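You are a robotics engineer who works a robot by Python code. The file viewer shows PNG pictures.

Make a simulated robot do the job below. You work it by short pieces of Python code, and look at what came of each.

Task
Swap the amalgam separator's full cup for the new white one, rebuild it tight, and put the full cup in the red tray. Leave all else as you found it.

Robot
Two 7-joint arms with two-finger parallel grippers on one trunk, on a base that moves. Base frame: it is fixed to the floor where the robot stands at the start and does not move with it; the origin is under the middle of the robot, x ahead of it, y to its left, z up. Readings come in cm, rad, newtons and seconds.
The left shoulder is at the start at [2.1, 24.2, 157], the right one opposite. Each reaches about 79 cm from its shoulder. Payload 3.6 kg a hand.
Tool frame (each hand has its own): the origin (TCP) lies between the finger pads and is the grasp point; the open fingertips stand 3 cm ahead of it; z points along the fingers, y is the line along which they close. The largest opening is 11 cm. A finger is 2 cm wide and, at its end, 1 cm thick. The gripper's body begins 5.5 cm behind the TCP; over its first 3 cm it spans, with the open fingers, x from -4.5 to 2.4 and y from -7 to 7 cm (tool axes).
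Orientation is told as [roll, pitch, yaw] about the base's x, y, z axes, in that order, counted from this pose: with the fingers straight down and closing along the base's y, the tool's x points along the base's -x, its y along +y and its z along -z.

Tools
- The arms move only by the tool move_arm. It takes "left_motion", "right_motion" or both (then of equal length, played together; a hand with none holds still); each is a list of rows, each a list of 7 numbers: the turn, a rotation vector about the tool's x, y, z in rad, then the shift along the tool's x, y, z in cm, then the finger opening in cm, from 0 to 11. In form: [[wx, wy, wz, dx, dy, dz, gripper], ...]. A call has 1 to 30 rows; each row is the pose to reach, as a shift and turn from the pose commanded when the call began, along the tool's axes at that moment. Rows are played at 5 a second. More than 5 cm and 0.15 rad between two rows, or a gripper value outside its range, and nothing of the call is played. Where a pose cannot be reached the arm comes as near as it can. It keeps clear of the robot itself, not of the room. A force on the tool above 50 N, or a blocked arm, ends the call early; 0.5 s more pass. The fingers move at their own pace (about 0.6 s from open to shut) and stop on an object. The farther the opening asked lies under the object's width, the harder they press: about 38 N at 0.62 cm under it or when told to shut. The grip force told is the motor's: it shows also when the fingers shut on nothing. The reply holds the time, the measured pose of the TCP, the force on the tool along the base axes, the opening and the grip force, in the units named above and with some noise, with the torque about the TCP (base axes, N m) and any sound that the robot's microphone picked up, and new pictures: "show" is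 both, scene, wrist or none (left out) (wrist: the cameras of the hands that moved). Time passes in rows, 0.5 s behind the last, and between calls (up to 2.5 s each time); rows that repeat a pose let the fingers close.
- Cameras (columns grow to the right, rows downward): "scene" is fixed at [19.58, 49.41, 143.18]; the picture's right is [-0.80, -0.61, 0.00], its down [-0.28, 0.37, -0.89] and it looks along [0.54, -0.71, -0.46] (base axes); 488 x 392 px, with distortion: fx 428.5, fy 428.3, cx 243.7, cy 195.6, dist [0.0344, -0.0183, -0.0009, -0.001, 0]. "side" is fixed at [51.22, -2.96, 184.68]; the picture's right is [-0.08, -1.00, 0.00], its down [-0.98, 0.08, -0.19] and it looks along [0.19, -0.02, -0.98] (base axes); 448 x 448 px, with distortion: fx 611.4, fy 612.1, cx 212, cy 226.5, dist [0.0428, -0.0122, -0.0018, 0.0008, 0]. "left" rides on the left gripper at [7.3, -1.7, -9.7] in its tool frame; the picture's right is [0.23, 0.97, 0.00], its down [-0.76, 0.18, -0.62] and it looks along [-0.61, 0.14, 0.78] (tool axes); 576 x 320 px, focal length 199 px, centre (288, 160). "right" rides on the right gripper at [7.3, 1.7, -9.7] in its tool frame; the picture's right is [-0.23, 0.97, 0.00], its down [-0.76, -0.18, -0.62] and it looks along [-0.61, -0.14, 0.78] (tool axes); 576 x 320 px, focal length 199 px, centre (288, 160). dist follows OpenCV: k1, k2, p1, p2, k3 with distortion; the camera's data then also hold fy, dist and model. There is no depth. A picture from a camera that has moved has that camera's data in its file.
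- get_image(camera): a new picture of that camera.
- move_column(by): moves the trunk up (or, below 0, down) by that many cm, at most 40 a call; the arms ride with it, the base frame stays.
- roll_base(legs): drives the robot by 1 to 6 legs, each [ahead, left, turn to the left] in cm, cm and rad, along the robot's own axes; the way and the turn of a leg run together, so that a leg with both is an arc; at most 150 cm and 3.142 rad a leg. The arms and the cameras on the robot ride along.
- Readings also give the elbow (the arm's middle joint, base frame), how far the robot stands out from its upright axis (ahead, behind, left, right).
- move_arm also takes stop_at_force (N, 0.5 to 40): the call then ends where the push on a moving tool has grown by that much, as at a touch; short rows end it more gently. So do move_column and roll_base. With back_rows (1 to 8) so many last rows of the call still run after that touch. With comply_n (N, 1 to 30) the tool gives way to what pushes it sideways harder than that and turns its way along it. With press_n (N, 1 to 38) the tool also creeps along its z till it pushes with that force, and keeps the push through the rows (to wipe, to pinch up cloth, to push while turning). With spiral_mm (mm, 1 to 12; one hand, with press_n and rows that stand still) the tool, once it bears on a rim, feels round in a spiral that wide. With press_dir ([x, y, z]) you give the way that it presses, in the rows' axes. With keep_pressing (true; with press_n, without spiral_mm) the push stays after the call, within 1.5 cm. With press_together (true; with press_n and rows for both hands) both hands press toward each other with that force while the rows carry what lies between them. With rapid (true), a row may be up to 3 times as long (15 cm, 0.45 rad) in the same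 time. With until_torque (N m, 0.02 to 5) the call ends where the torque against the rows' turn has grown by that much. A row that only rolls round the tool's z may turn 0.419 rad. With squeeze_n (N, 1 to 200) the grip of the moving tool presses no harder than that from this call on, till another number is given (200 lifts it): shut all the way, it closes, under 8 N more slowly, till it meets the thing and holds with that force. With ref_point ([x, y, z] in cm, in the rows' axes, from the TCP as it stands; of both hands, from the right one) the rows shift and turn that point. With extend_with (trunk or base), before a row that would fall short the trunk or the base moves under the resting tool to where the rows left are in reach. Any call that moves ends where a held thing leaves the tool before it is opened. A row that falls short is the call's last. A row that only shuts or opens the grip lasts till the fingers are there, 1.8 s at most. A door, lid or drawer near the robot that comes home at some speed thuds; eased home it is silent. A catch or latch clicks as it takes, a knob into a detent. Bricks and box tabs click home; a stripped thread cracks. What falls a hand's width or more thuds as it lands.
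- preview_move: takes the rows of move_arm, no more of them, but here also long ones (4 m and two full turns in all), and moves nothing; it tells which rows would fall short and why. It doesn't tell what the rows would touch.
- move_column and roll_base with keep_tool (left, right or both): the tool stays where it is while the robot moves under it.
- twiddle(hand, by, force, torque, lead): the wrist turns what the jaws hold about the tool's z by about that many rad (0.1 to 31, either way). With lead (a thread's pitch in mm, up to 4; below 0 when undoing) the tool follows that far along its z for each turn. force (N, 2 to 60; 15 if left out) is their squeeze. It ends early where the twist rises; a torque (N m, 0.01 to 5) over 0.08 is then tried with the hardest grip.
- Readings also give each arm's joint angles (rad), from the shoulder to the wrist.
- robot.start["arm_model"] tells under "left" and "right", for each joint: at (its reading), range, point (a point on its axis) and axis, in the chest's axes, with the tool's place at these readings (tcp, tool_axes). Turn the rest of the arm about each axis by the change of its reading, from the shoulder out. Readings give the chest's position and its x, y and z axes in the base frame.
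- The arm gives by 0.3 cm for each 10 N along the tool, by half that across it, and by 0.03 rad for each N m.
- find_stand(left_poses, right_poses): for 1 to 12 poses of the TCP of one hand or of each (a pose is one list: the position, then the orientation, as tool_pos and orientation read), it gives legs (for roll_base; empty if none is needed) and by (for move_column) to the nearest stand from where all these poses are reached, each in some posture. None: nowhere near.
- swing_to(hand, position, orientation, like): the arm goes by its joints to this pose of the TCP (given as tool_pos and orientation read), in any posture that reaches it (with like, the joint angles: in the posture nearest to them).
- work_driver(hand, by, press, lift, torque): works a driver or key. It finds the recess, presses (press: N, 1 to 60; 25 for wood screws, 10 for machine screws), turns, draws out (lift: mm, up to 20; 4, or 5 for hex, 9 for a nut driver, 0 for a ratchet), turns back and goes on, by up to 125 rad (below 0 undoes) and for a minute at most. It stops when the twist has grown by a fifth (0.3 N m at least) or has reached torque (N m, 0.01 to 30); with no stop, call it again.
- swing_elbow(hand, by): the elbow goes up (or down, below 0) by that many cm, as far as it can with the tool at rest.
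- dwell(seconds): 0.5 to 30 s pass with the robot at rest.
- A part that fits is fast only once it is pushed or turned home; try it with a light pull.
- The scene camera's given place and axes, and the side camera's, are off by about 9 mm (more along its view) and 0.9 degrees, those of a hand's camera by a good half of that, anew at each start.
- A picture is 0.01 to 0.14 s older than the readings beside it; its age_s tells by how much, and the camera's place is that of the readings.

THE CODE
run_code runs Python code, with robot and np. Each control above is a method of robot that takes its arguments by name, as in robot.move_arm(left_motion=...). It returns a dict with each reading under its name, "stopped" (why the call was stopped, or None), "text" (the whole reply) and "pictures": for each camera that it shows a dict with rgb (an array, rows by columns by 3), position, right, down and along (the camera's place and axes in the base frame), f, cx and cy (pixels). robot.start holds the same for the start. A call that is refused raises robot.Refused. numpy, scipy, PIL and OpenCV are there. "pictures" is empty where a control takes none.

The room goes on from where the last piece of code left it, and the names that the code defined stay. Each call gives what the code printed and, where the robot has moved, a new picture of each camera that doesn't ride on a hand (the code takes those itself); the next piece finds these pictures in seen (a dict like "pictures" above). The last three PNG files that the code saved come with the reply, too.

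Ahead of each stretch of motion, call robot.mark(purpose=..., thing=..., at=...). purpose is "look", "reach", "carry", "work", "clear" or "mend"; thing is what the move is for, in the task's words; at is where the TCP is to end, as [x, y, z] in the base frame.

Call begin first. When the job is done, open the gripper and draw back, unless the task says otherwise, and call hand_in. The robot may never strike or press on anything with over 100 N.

Request:
begin()

```text
The code runs in /workdir/runs/start0.
clock: 0.0
left_tool_pos: [34.83, 0.86, 114.21]
left_orientation: [-0.001, -0.002, -0.001]
left_wrist_force: [-0.4, -0.3, -0.7]
left_moment: [-0.01, 0.03, 0.02]
left_gripper_width: 11.01
left_grip_force: 0.1
left_joint angles: [0.281, -0.11, -0.667, 1.566, 0.965, -2.349, 1.569]
left_elbow: [12.64, 19.15, 127.99]
right_tool_pos: [35.41, -31.7, 107.67]
right_orientation: [-0.001, -0.001, -0.001]
right_wrist_force: [-0.6, -0.2, -0.3]
right_moment: [-0.01, -0.01, 0.0]
right_gripper_width: 10.97
right_grip_force: 0.0
right_joint angles: [0.091, -0.054, 0.295, 1.621, 2.354, 2.087, 2.131]
right_elbow: [7.6, -23.27, 126.11]
trunk travel left (down, up): [-68.3, 8.0]
robot x, y, heading: [0.01, -0.16, -0.001]
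stands out: [41.2, 27.0, 30.1, 38.7]
chest position: [0.22, -0.02, 157.09]
chest axes: [[1.0, 0.0, -0.0019], [0.0, 1.0, 0.0001], [0.0019, -0.0001, 1.0]]
at 0 s; pictures: scene, side
```

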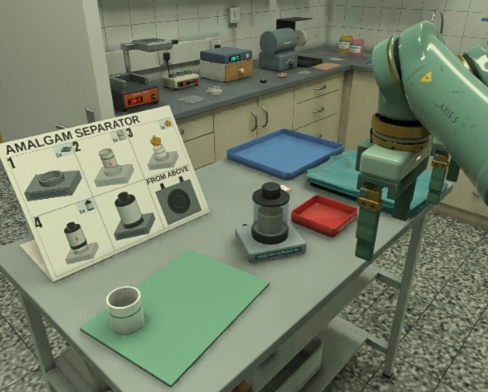

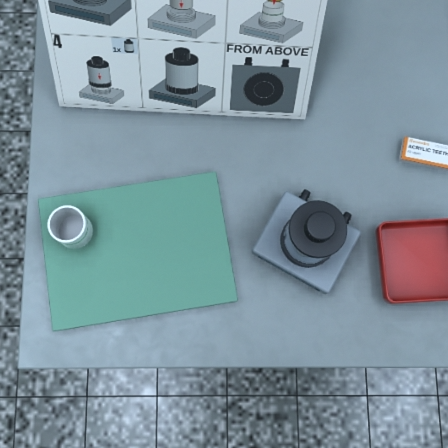

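```python
from PIL import Image
import cv2
print(robot.start.keys())
P=robot.start['pictures']
for k,v in P.items():
    print(k,{a:b for a,b in v.items() if a!='rgb'})
def crop(img,box,s,name):
    im=Image.fromarray(img).crop(box); im=im.resize((int(im.width*s),int(im.height*s)),Image.LANCZOS); im.save(name)
crop(P['scene']['rgb'],(0,100,220,290),5,'a.png')
crop(P['scene']['rgb'],(220,165,370,275),7,'b.png')
crop(P['side']['rgb'],(30,0,340,130),4,'c.png')
print(robot.start['arm_model'])
```

```text
dict_keys(['stopped', 'text', 'clock', 'left_tool_pos', 'left_orientation', 'left_wrist_force', 'left_moment', 'left_gripper_width', 'left_grip_force', 'left_joint angles', 'left_elbow', 'right_tool_pos', 'right_orientation', 'right_wrist_force', 'right_moment', 'right_gripper_width', 'right_grip_force', 'right_joint angles', 'right_elbow', 'trunk travel left (down, up)', 'robot x, y, heading', 'stands out', 'chest position', 'chest axes', 'pictures', 'arm_model'])
scene {'position': array([ 19.58,  49.41, 143.18]), 'right': array([-0.7956, -0.6059,  0.    ]), 'down': array([-0.2785,  0.3657, -0.8881]), 'along': array([ 0.538 , -0.7065, -0.4597]), 'f': 428.5, 'cx': 243.7, 'cy': 195.6, 'fy': 428.3, 'dist': array([ 0.0344, -0.0183, -0.0009, -0.001 ,  0.    ]), 'model': 'radial', 'age_s': 0.108}
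right {'position': array([ 28.09, -29.97, 117.34]), 'right': array([ 2.280e-01,  9.737e-01, -7.000e-04]), 'down': array([ 0.7615, -0.1779,  0.6233]), 'along': array([ 0.6068, -0.1426, -0.782 ]), 'f': 198.7, 'cx': 288.0, 'cy': 160.0, 'age_s': 0.036}
left {'position': array([ 27.55,  -0.8 , 123.85]), 'right': array([-0.2272,  0.9739,  0.001 ]), 'down': array([0.762 , 0.1772, 0.623 ]), 'along': array([ 0.6065,  0.1423, -0.7822]), 'f': 198.7, 'cx': 288.0, 'cy': 160.0, 'age_s': 0.043}
side {'position': array([ 51.22,  -2.96, 184.68]), 'right': array([-0.0799, -0.9968,  0.    ]), 'down': array([-0.9784,  0.0784, -0.1914]), 'along': array([ 0.1908, -0.0153, -0.9815]), 'f': 611.4, 'cx': 212.0, 'cy': 226.5, 'fy': 612.1, 'dist': array([ 0.0428, -0.0122, -0.0018,  0.0008,  0.    ]), 'model': 'radial', 'age_s': 0.088}
{'left': {'at': [0.2803, -0.11065, -0.66654, 1.56486, 0.96429, -2.34886, 1.56853], 'range': [[-1.15192, 2.96706], [-0.40143, 2.56563], [-2.56563, 2.56563], [0.03491, 2.51327], [-2.86234, 2.86234], [-2.86234, 2.86234], [-3.00197, 3.00197]], 'point': [[1.96, 17.38, 0.02], [1.96, 24.19, 0.02], [4.53, 23.15, -8.92], [12.69, 18.95, -28.95], [20.28, 12.97, -29.18], [34.73, 0.92, -23.74], [34.74, 0.92, -29.24]], 'axis': [[0.0, -1.0, 0.0001], [0.9609, 0.0, 0.2769], [-0.2752, 0.1106, 0.955], [-0.6181, -0.7812, -0.0877], [-0.738, 0.6151, -0.2776], [-0.8669, -0.0019, 0.4985], [-0.0019, 0.0002, 1.0]], 'slides': [False, False, False, False, False, False, False], 'tcp': [34.77, 0.92, -42.74], 'tool_axes': [[-1.0, 0.0, -0.0019], [0.0, 1.0, -0.0002], [0.0019, -0.0002, -1.0]]}, 'right': {'at': [0.09093, -0.05463, 0.29583, 1.62176, 2.35358, 2.08706, 2.13175], 'range': [[-1.15192, 2.96706], [-0.40143, 2.56563], [-2.56563, 2.56563], [0.03491, 2.51327], [-2.86234, 2.86234], [-2.86234, 2.86234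], [-3.00197, 3.00197]], 'point': [[1.96, -17.35, 0.03], [1.96, -24.16, 0.03], [2.81, -23.65, -9.28], [7.58, -23.3, -30.79], [16.72, -25.89, -32.55], [35.29, -31.64, -30.16], [35.3, -31.64, -35.66]], 'axis': [[0.0, -1.0, 0.0001], [-0.9958, 0.0, -0.0911], [0.091, 0.0545, -0.9944], [-0.2855, -0.9552, -0.0785], [0.9482, -0.2935, 0.1219], [0.7343, 0.4608, -0.4985], [0.0021, 0.0003, -1.0]], 'slides': [False, False, False, False, False, False, False], 'tcp': [35.33, -31.64, -49.16], 'tool_axes': [[-1.0, -0.0001, -0.0021], [-0.0001, 1.0, 0.0003], [0.0021, 0.0003, -1.0]]}}
at 0 s; pictures: a.png, b.png, c.png
```

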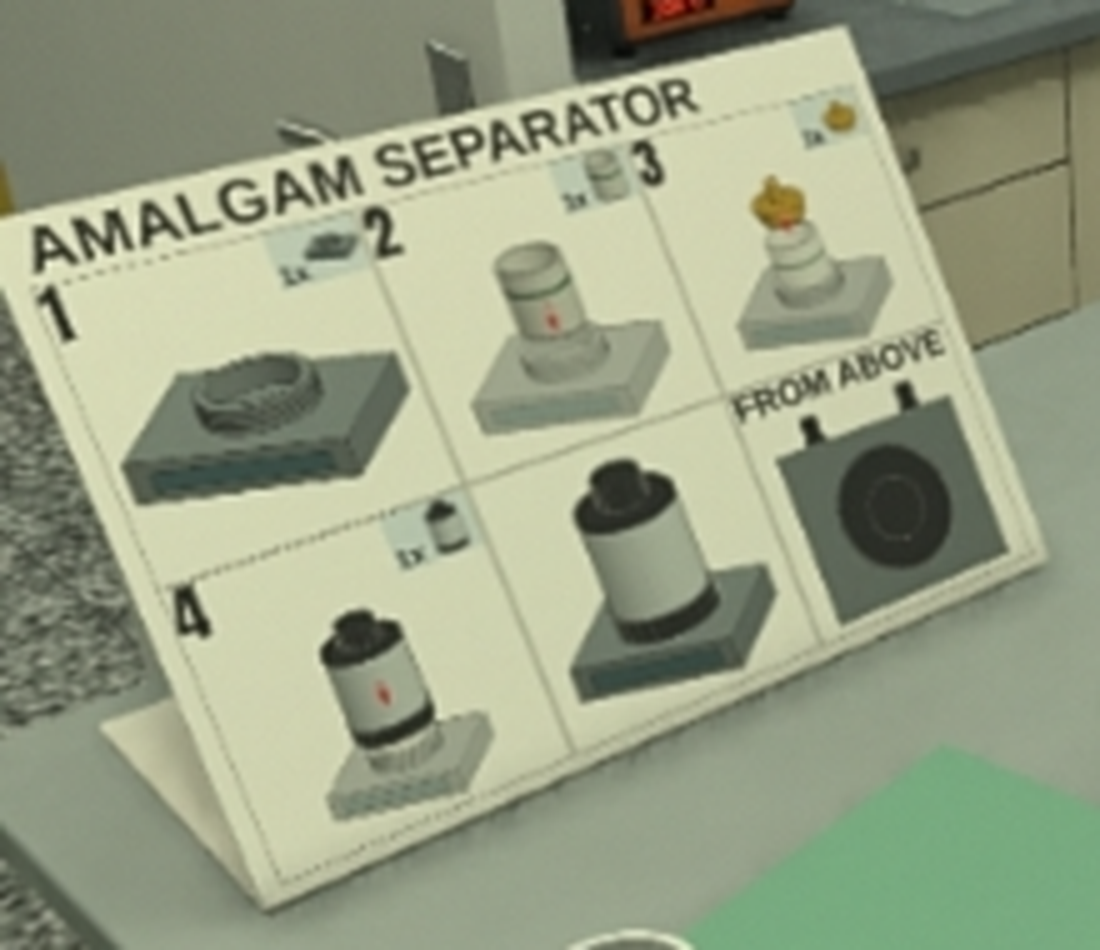

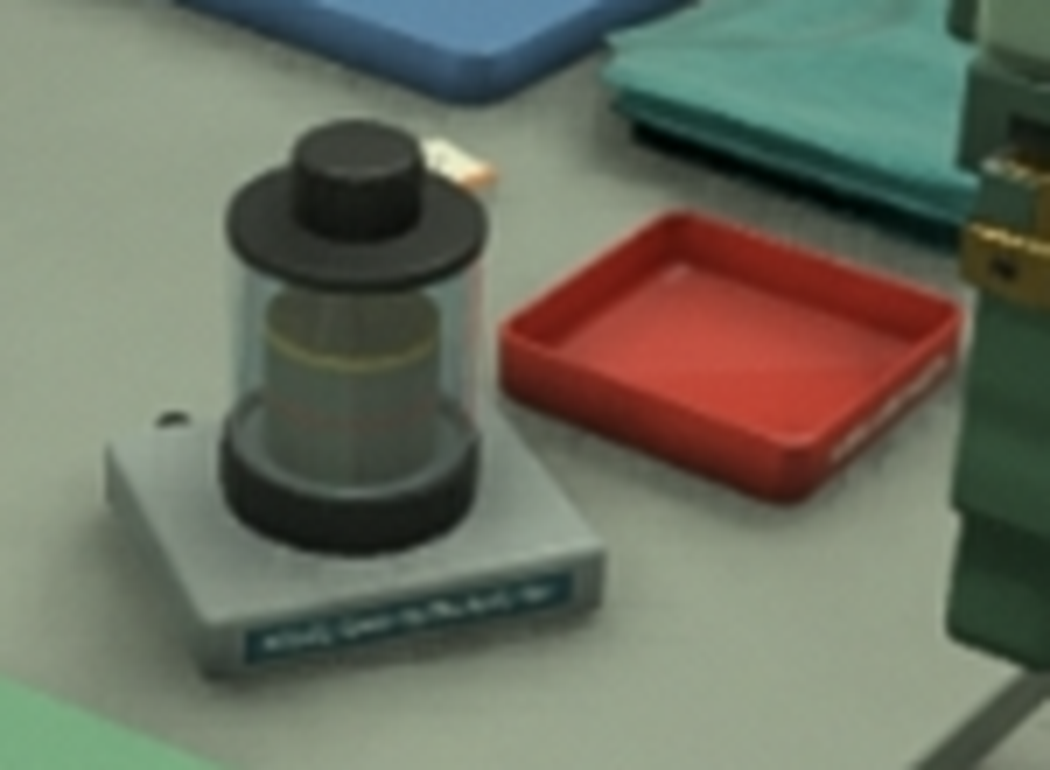

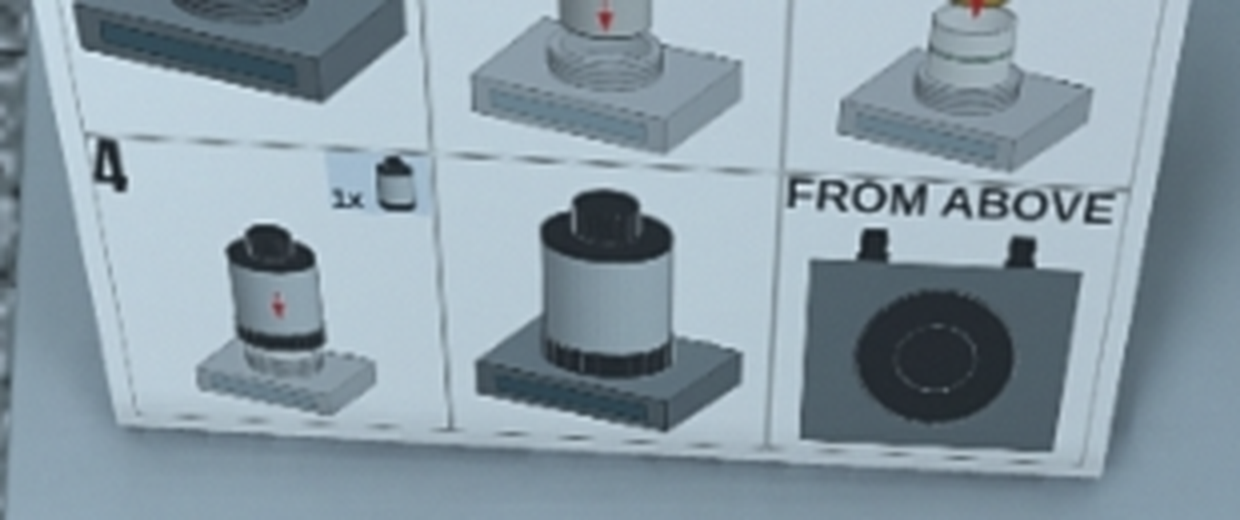

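```python
def avg(cam,n=6):
    ims=[];
    for i in range(n):
        r=robot.get_image(camera=cam); p=r['pictures'][cam]; ims.append(p['rgb'].astype(float))
    p=dict(p); p['rgb']=np.clip(np.mean(ims,0),0,255).astype(np.uint8); return p
L0=avg('left');R0=avg('right');S0=avg('scene');T0=avg('side')
crop(L0['rgb'],(0,0,576,320),2.5,'a.png')
crop(R0['rgb'],(0,0,576,320),2.5,'b.png')
crop(T0['rgb'],(230,160,448,320),6,'c.png')
print(robot.get_image(camera='left')['text'])
```

```text
taken
at 0 s; pictures: a.png, b.png, c.png
```

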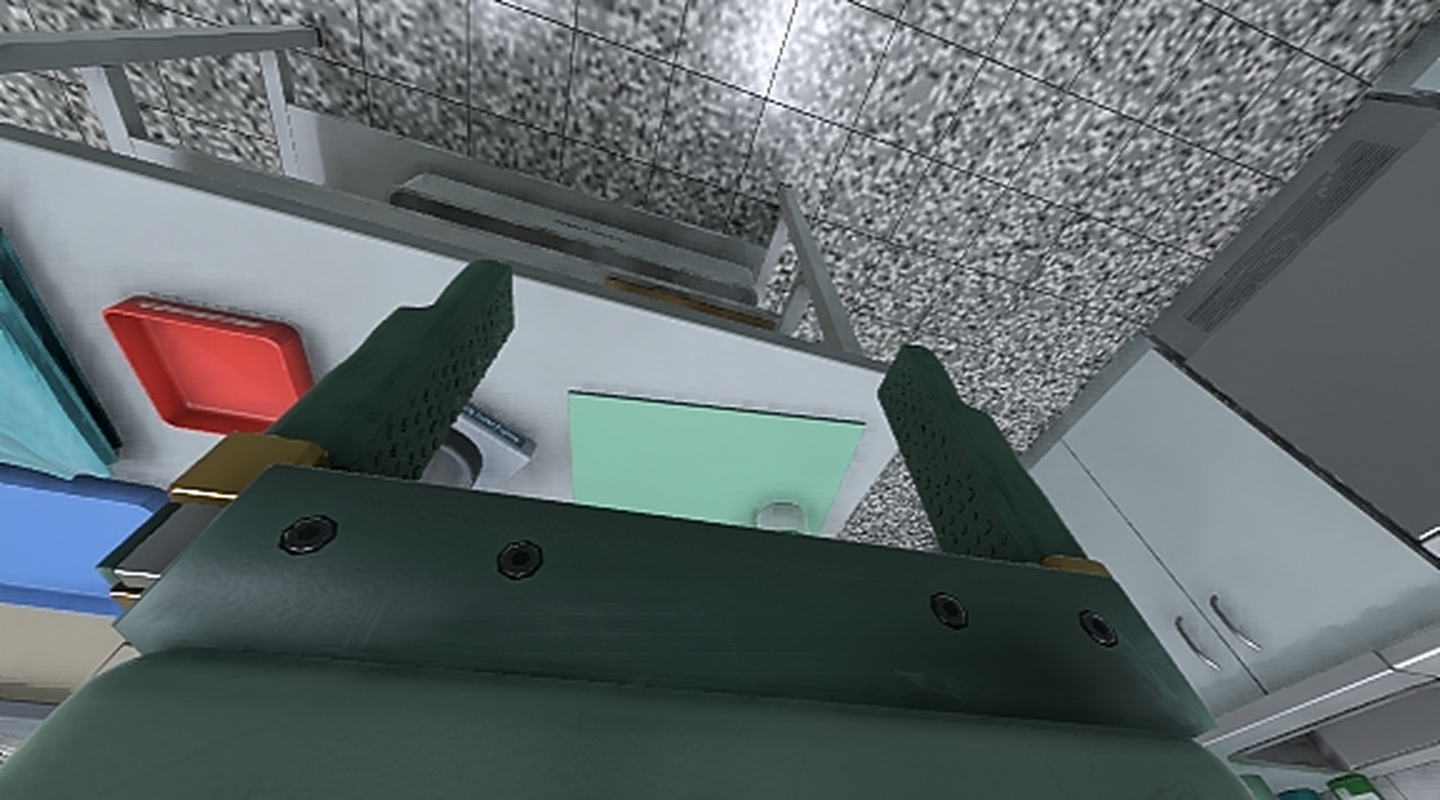

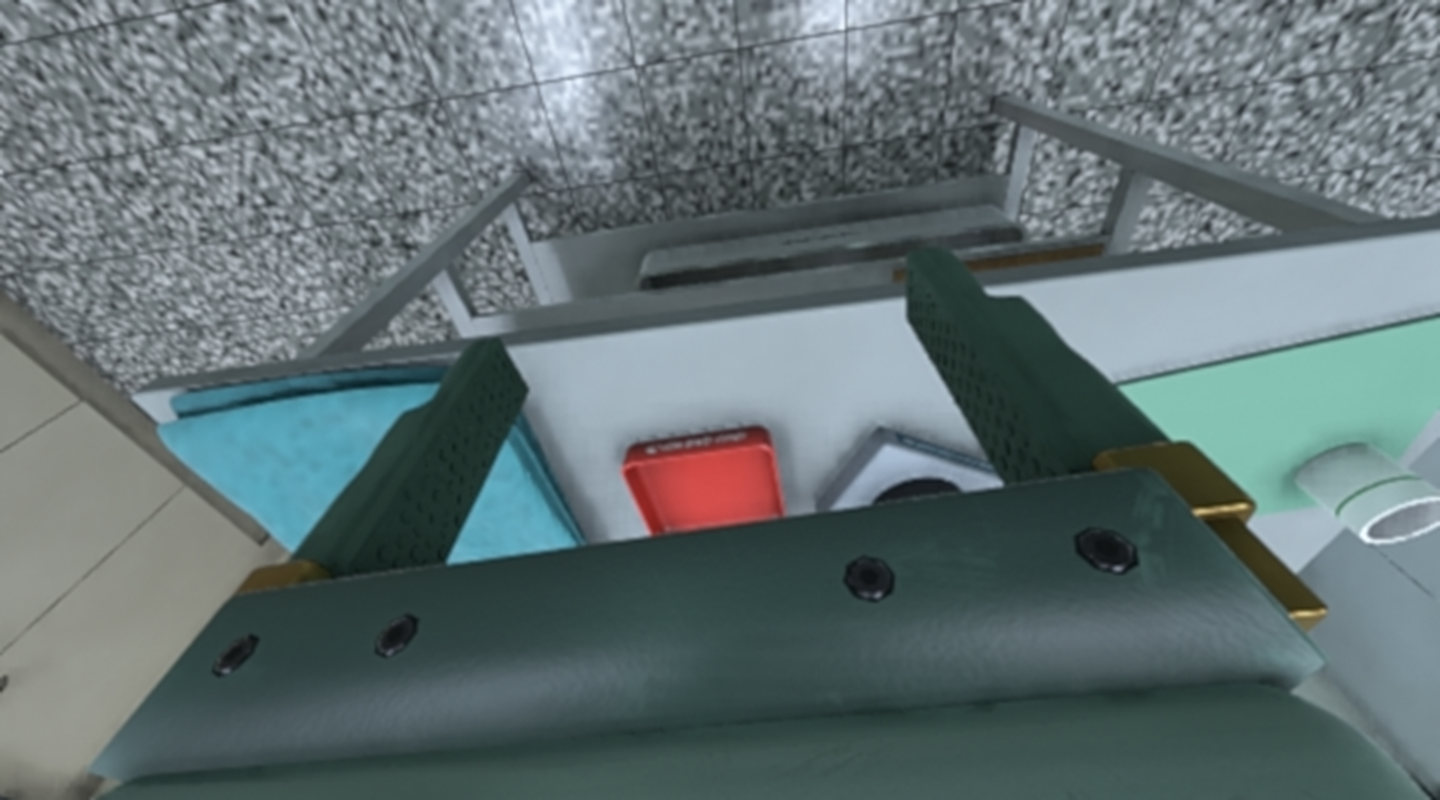

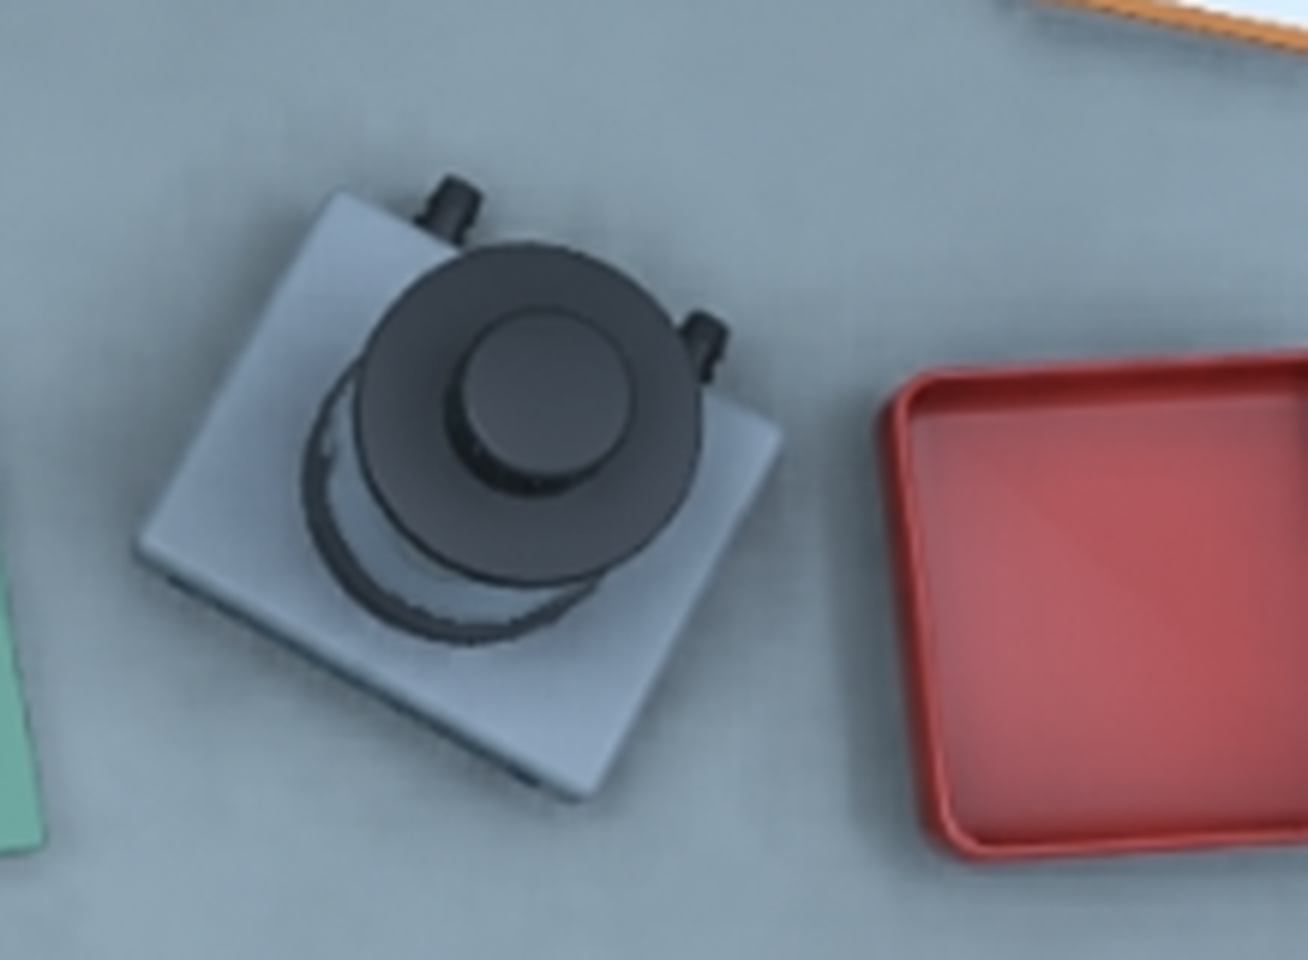

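```python
from PIL import ImageDraw
def gcrop(img,box,s,name=None,step=10,pts=None,gamma=1.0,lines=None):
    a=(255*(img/255.)**gamma).astype(np.uint8)
    im=Image.fromarray(a).crop(box); im=im.resize((int(im.width*s),int(im.height*s)),Image.BICUBIC)
    d=ImageDraw.Draw(im)
    X=lambda u:(u-box[0]+0.5)*s; Y=lambda v:(v-box[1]+0.5)*s
    if step:
        for u in range((box[0]//step+1)*step,box[2],step):
            d.line([(X(u),0),(X(u),8)],fill=(255,255,0)); d.text((X(u)+2,8),str(u),fill=(255,255,0))
            for v in range((box[1]//step+1)*step,box[3],step):
                d.point([(X(u),Y(v)),(X(u)+1,Y(v)),(X(u),Y(v)+1)],fill=(255,0,255))
        for v in range((box[1]//step+1)*step,box[3],step):
            d.line([(0,Y(v)),(8,Y(v))],fill=(255,255,0)); d.text((10,Y(v)-5),str(v),fill=(255,255,0))
    if pts is not None:
        for p in pts:
            d.ellipse([X(p[0])-1,Y(p[1])-1,X(p[0])+1,Y(p[1])+1],fill=(255,0,0))
    if name: im.save(name)
    return im
gcrop(S0['rgb'],(225,170,370,275),9,'a.png',gamma=0.8)
gcrop(S0['rgb'],(70,235,285,392),6,'b.png')
gcrop(T0['rgb'],(10,160,250,380),5,'c.png')
```

```text
at 0 s; pictures: a.png, b.png, c.png
```

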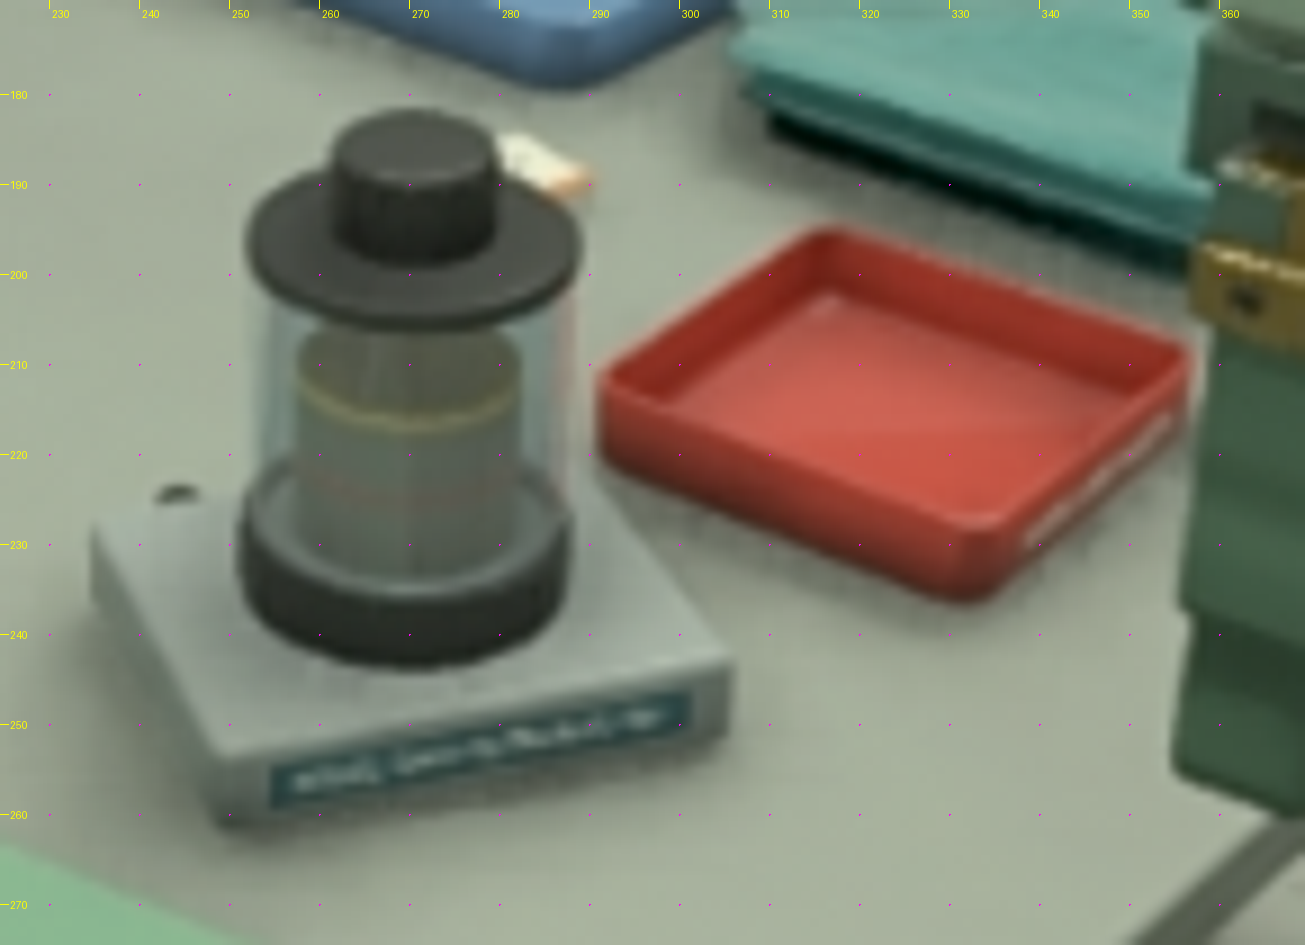

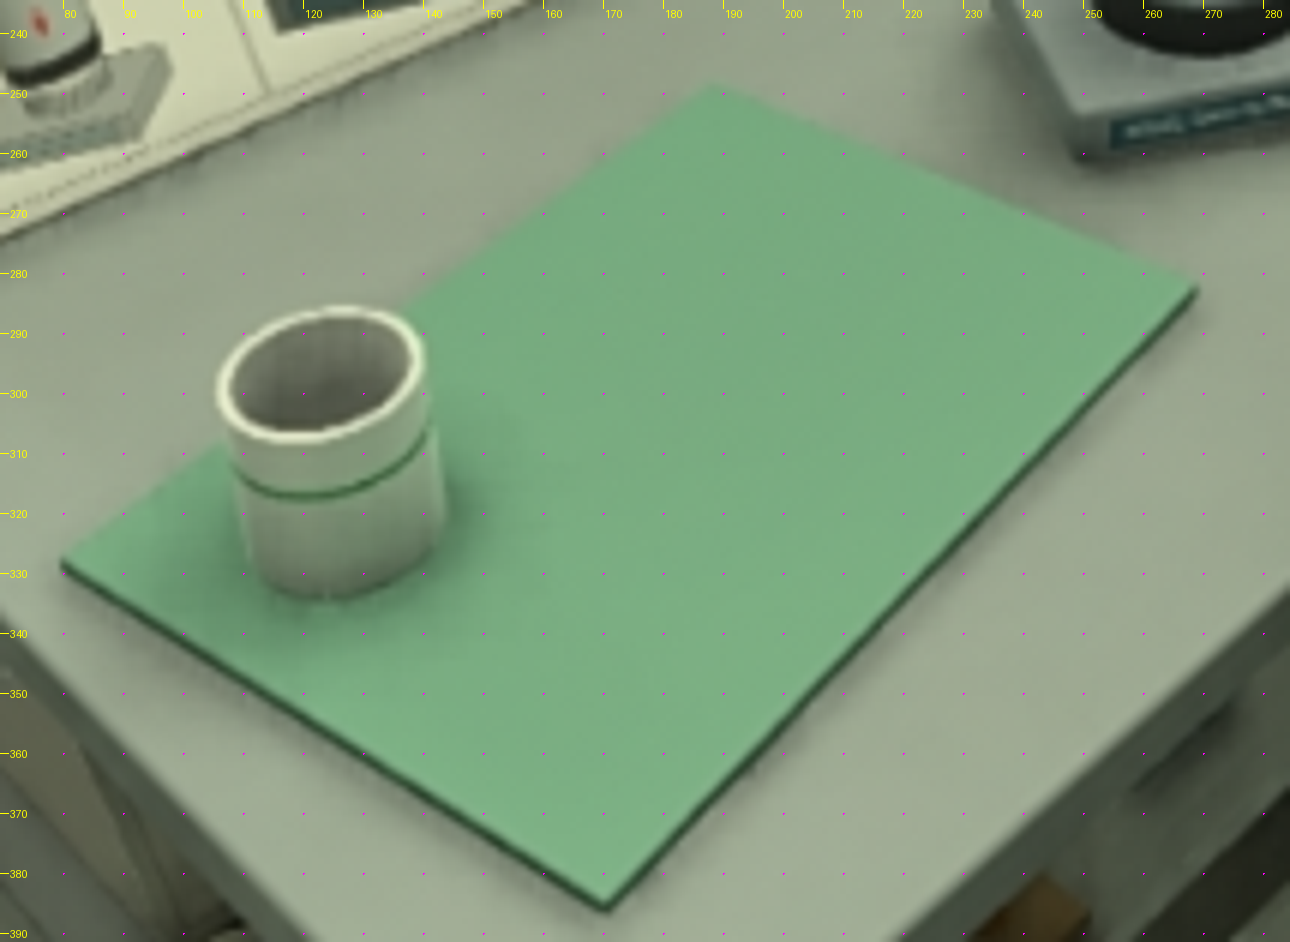

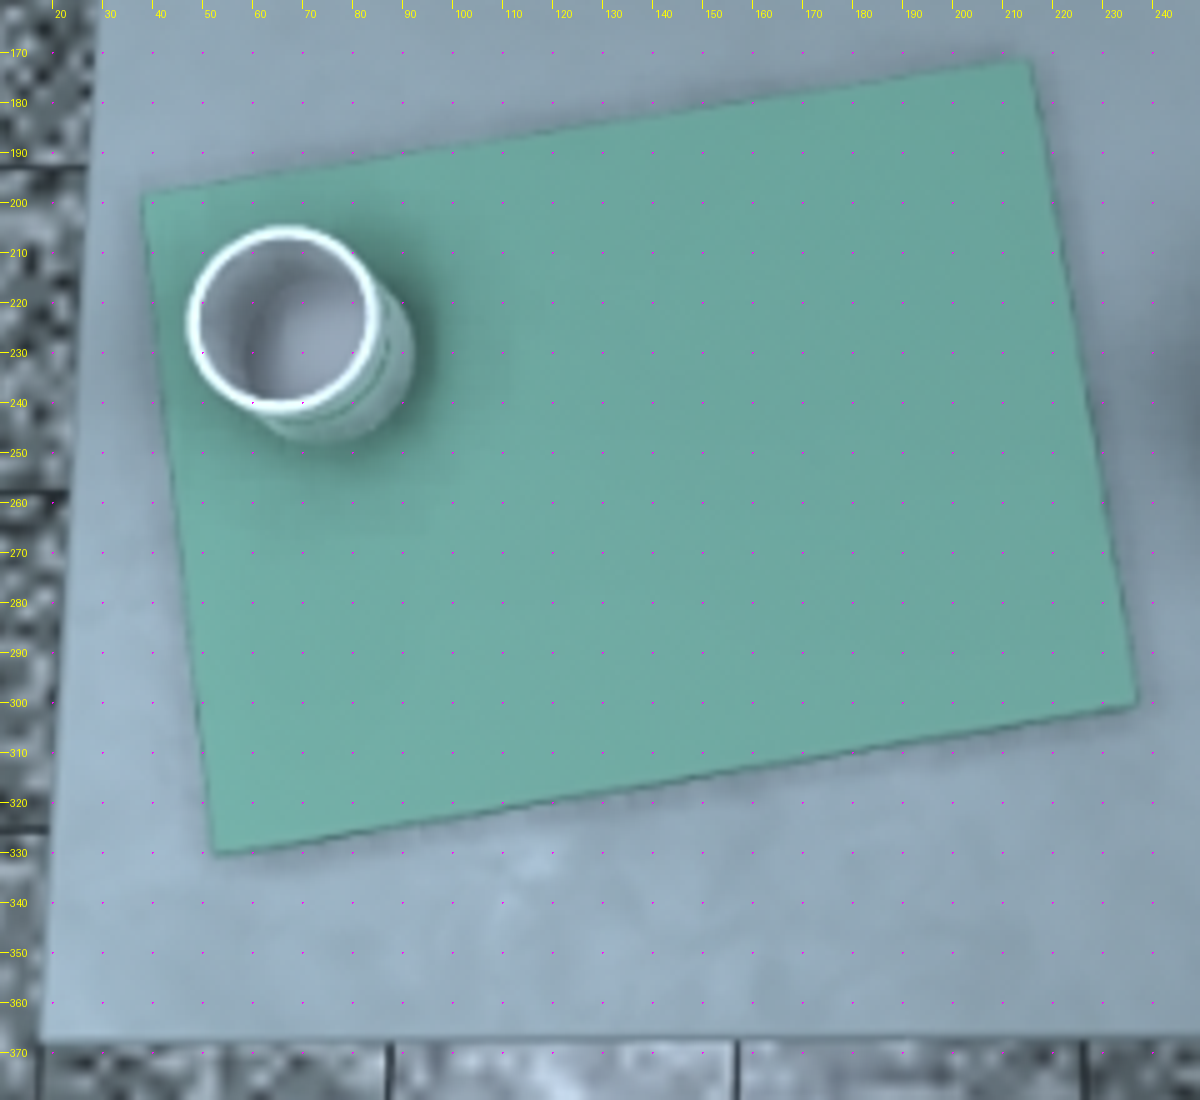

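```python
from scipy.spatial.transform import Rotation as Rot
from scipy.optimize import least_squares
def camR(c):
    M=np.stack([c['right'],c['down'],c['along']],1); U,_,Vt=np.linalg.svd(M); return U@Vt
def K(c): return np.array([[c['f'],0,c['cx']],[0,c.get('fy',c['f']),c['cy']],[0,0,1.]])
def ray(c,uv):
    p=cv2.undistortPoints(np.array([[uv]],float),K(c),np.array(c.get('dist',np.zeros(5)),float))[0,0]
    d=camR(c)@np.array([p[0],p[1],1]); return np.array(c['position'],float),d/np.linalg.norm(d)
def proj(c,X):
    X=np.atleast_2d(X); Y=(X-c['position'])@camR(c); x=Y[:,0]/Y[:,2]; y=Y[:,1]/Y[:,2]
    k1,k2,p1,p2,k3=c.get('dist',np.zeros(5)); r2=x*x+y*y; f=1+k1*r2+k2*r2**2+k3*r2**3
    xd=x*f+2*p1*x*y+p2*(r2+2*x*x); yd=y*f+p1*(r2+2*y*y)+2*p2*x*y
    return np.stack([c['f']*xd+c['cx'],c.get('fy',c['f'])*yd+c['cy']],1)
def tri(obs):
    A=np.zeros((3,3));b=np.zeros(3)
    for c,uv in obs:
        o,d=ray(c,uv); M=np.eye(3)-np.outer(d,d); A+=M;b+=M@o
    X=np.linalg.solve(A,b); return X,[np.round(proj(c,X)[0]-uv,1) for c,uv in obs]
def onz(c,uv,z):
    o,d=ray(c,uv); return o+d*(z-o[2])/d[2]
np.set_printoptions(precision=3,suppress=True)
pts={'matFL':((79.3,327.6),(37.7,198.2)),'matFR':((188.3,248.3),(215.3,171.3)),'matNR':((269,281.5),(237,300.3)),'matNL':((170.2,384.7),(52.3,330.3)),
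'cuptop':((122.9,296.9),(65.9,223.4)),'knob':((270.6,185.8),(320.8,224.8)),
'bFL':((234.7,228),(286.2,191)),'bNL':((249,253.3),(252.3,250.5)),'bNR':((306.3,242.5),(327.7,292.8))}
for k,(a,b) in pts.items(): print(k,*tri([(S0,a),(T0,b)]))
gcrop(L0['rgb'],(170,120,380,230),7,'a.png')
gcrop(R0['rgb'],(235,130,576,230),4.5,'b.png')
gcrop(S0['rgb'],(340,120,470,270),7,'c.png')
```

```text
matFL [76.251 22.662 88.869] [array([-3.4, -0.6]), array([2.7, 2.4])]
matFR [78.34  -6.145 88.731] [array([-3.2, -0.5]), array([2.9, 3.3])]
matNR [57.407 -7.71  88.479] [array([-2.8, -0.3]), array([2.1, 2.9])]
matNL [55.282 21.189 88.68 ] [array([-2.5, -0.3]), array([1.7, 1.8])]
cuptop [70.5   17.029 94.738] [array([-3.2, -0.6]), array([2.7, 2.5])]
knob [ 65.579 -19.378 102.862] [array([-3.2, -0.3]), array([3.1, 4.1])]
bFL [ 73.707 -17.015  90.41 ] [array([-3. , -0.4]), array([2.9, 3.5])]
bNL [ 64.708 -10.704  90.554] [array([-2.9, -0.3]), array([2.4, 3.1])]
bNR [ 57.179 -21.62   90.52 ] [array([-3.2, -0.2]), array([2.6, 3.8])]
at 0 s; pictures: a.png, b.png, c.png
```

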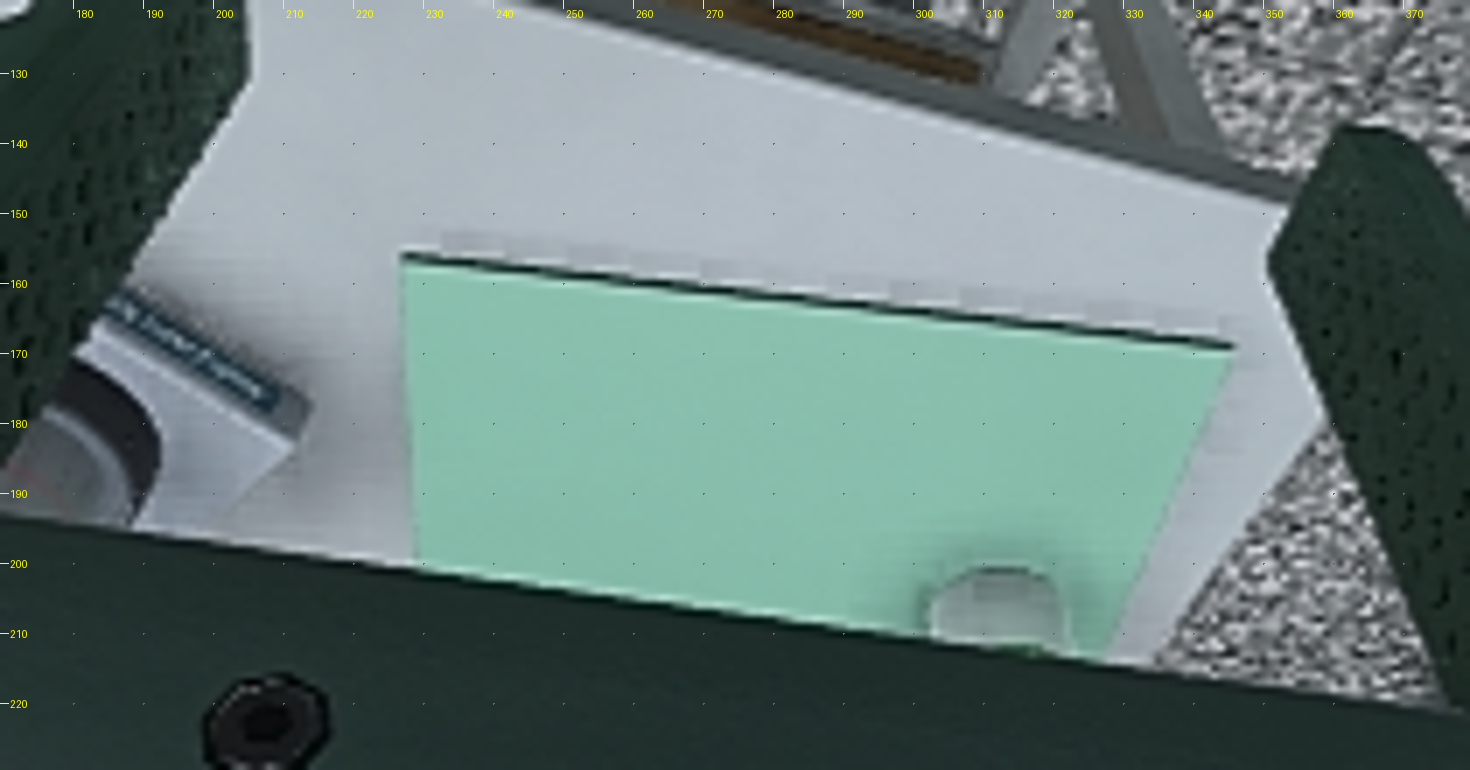

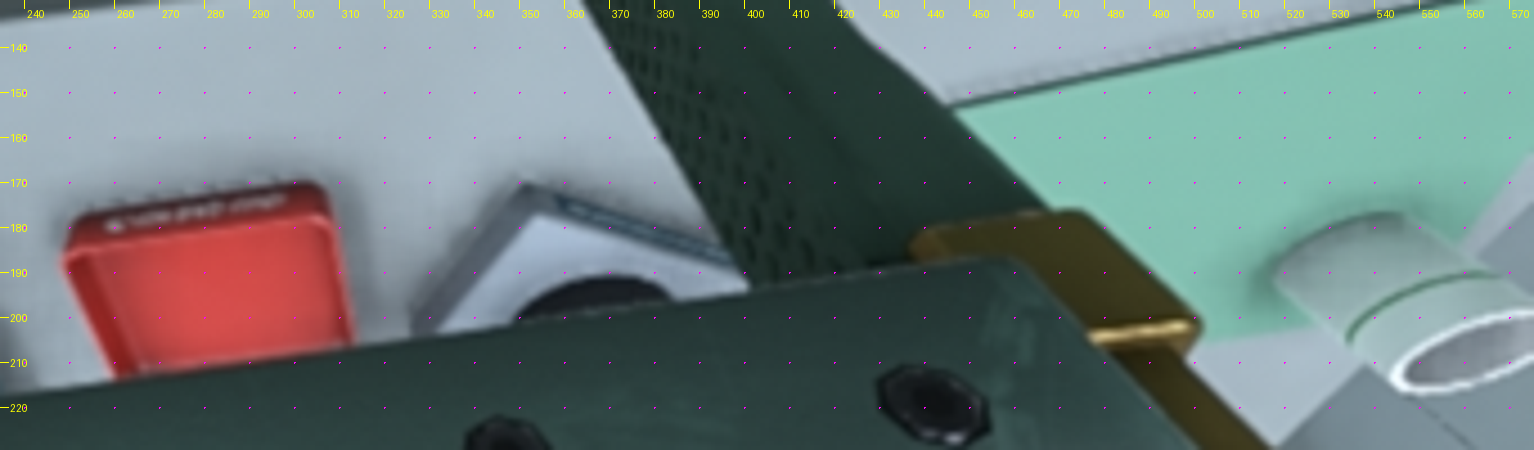

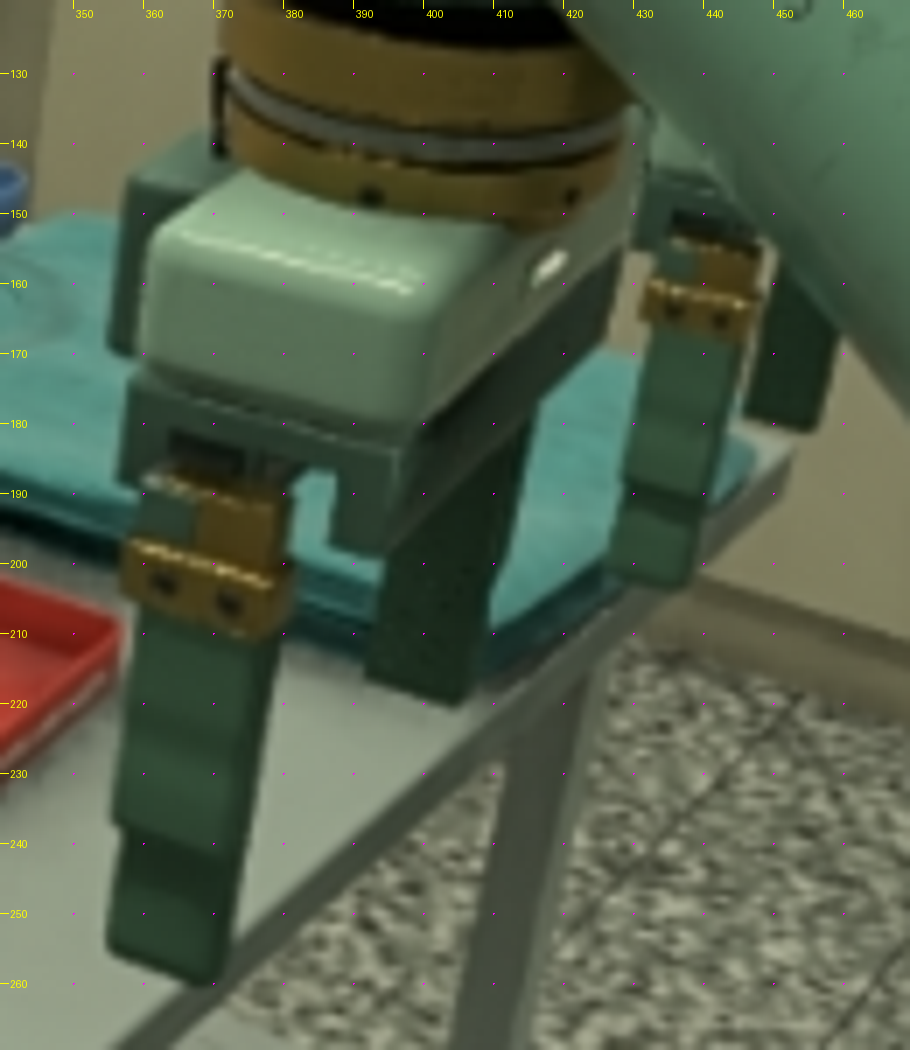

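```python
R_DOWN=np.diag([-1.,1,-1])
def toolR(o): return Rot.from_euler('xyz',o).as_matrix()@R_DOWN
def pose(r,h): return np.array(r[h+'_tool_pos'],float),toolR(r[h+'_orientation'])
def tips(r,h):
    p,R=pose(r,h); w=r[h+'_gripper_width']/2
    return np.array([p+R@np.array([sx,sy*(w+t),3]) for sy in(1,-1) for t in (0,1) for sx in (1,-1)])
st=robot.start
a=np.vstack([proj(S0,tips(st,'left')),proj(S0,tips(st,'right'))]);print(a)
gcrop(S0['rgb'],(345,160,470,270),10,'a.png',pts=a,gamma=0.7)
a=proj(L0,tips(st,'left'));print(a)
gcrop(L0['rgb'],(165,90,390,175),7,'b.png',pts=a,gamma=0.6)
a=proj(R0,tips(st,'right'));print(a)
gcrop(R0['rgb'],(175,90,400,175),7,'c.png',pts=a,gamma=0.6)
```

```text
[[363.564 266.194]
 [348.435 260.279]
 [360.181 270.169]
 [344.923 264.093]
 [395.676 228.55 ]
 [381.857 224.052]
 [398.196 225.602]
 [384.486 221.207]
 [428.72  208.664]
 [417.614 205.488]
 [427.04  210.792]
 [415.861 207.558]
 [445.387 187.562]
 [435.036 184.932]
 [446.762 185.822]
 [436.475 183.235]]
[[362.654 135.495]
 [351.299 156.379]
 [374.941 138.1  ]
 [362.763 158.602]
 [209.621 103.044]
 [209.908 128.964]
 [193.876  99.706]
 [195.507 126.171]]
[[364.751 103.629]
 [364.556 129.358]
 [380.379 100.319]
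 [378.855 126.584]
 [212.941 135.779]
 [224.282 156.575]
 [200.672 138.378]
 [212.835 158.796]]
at 0 s; pictures: a.png, b.png, c.png
```

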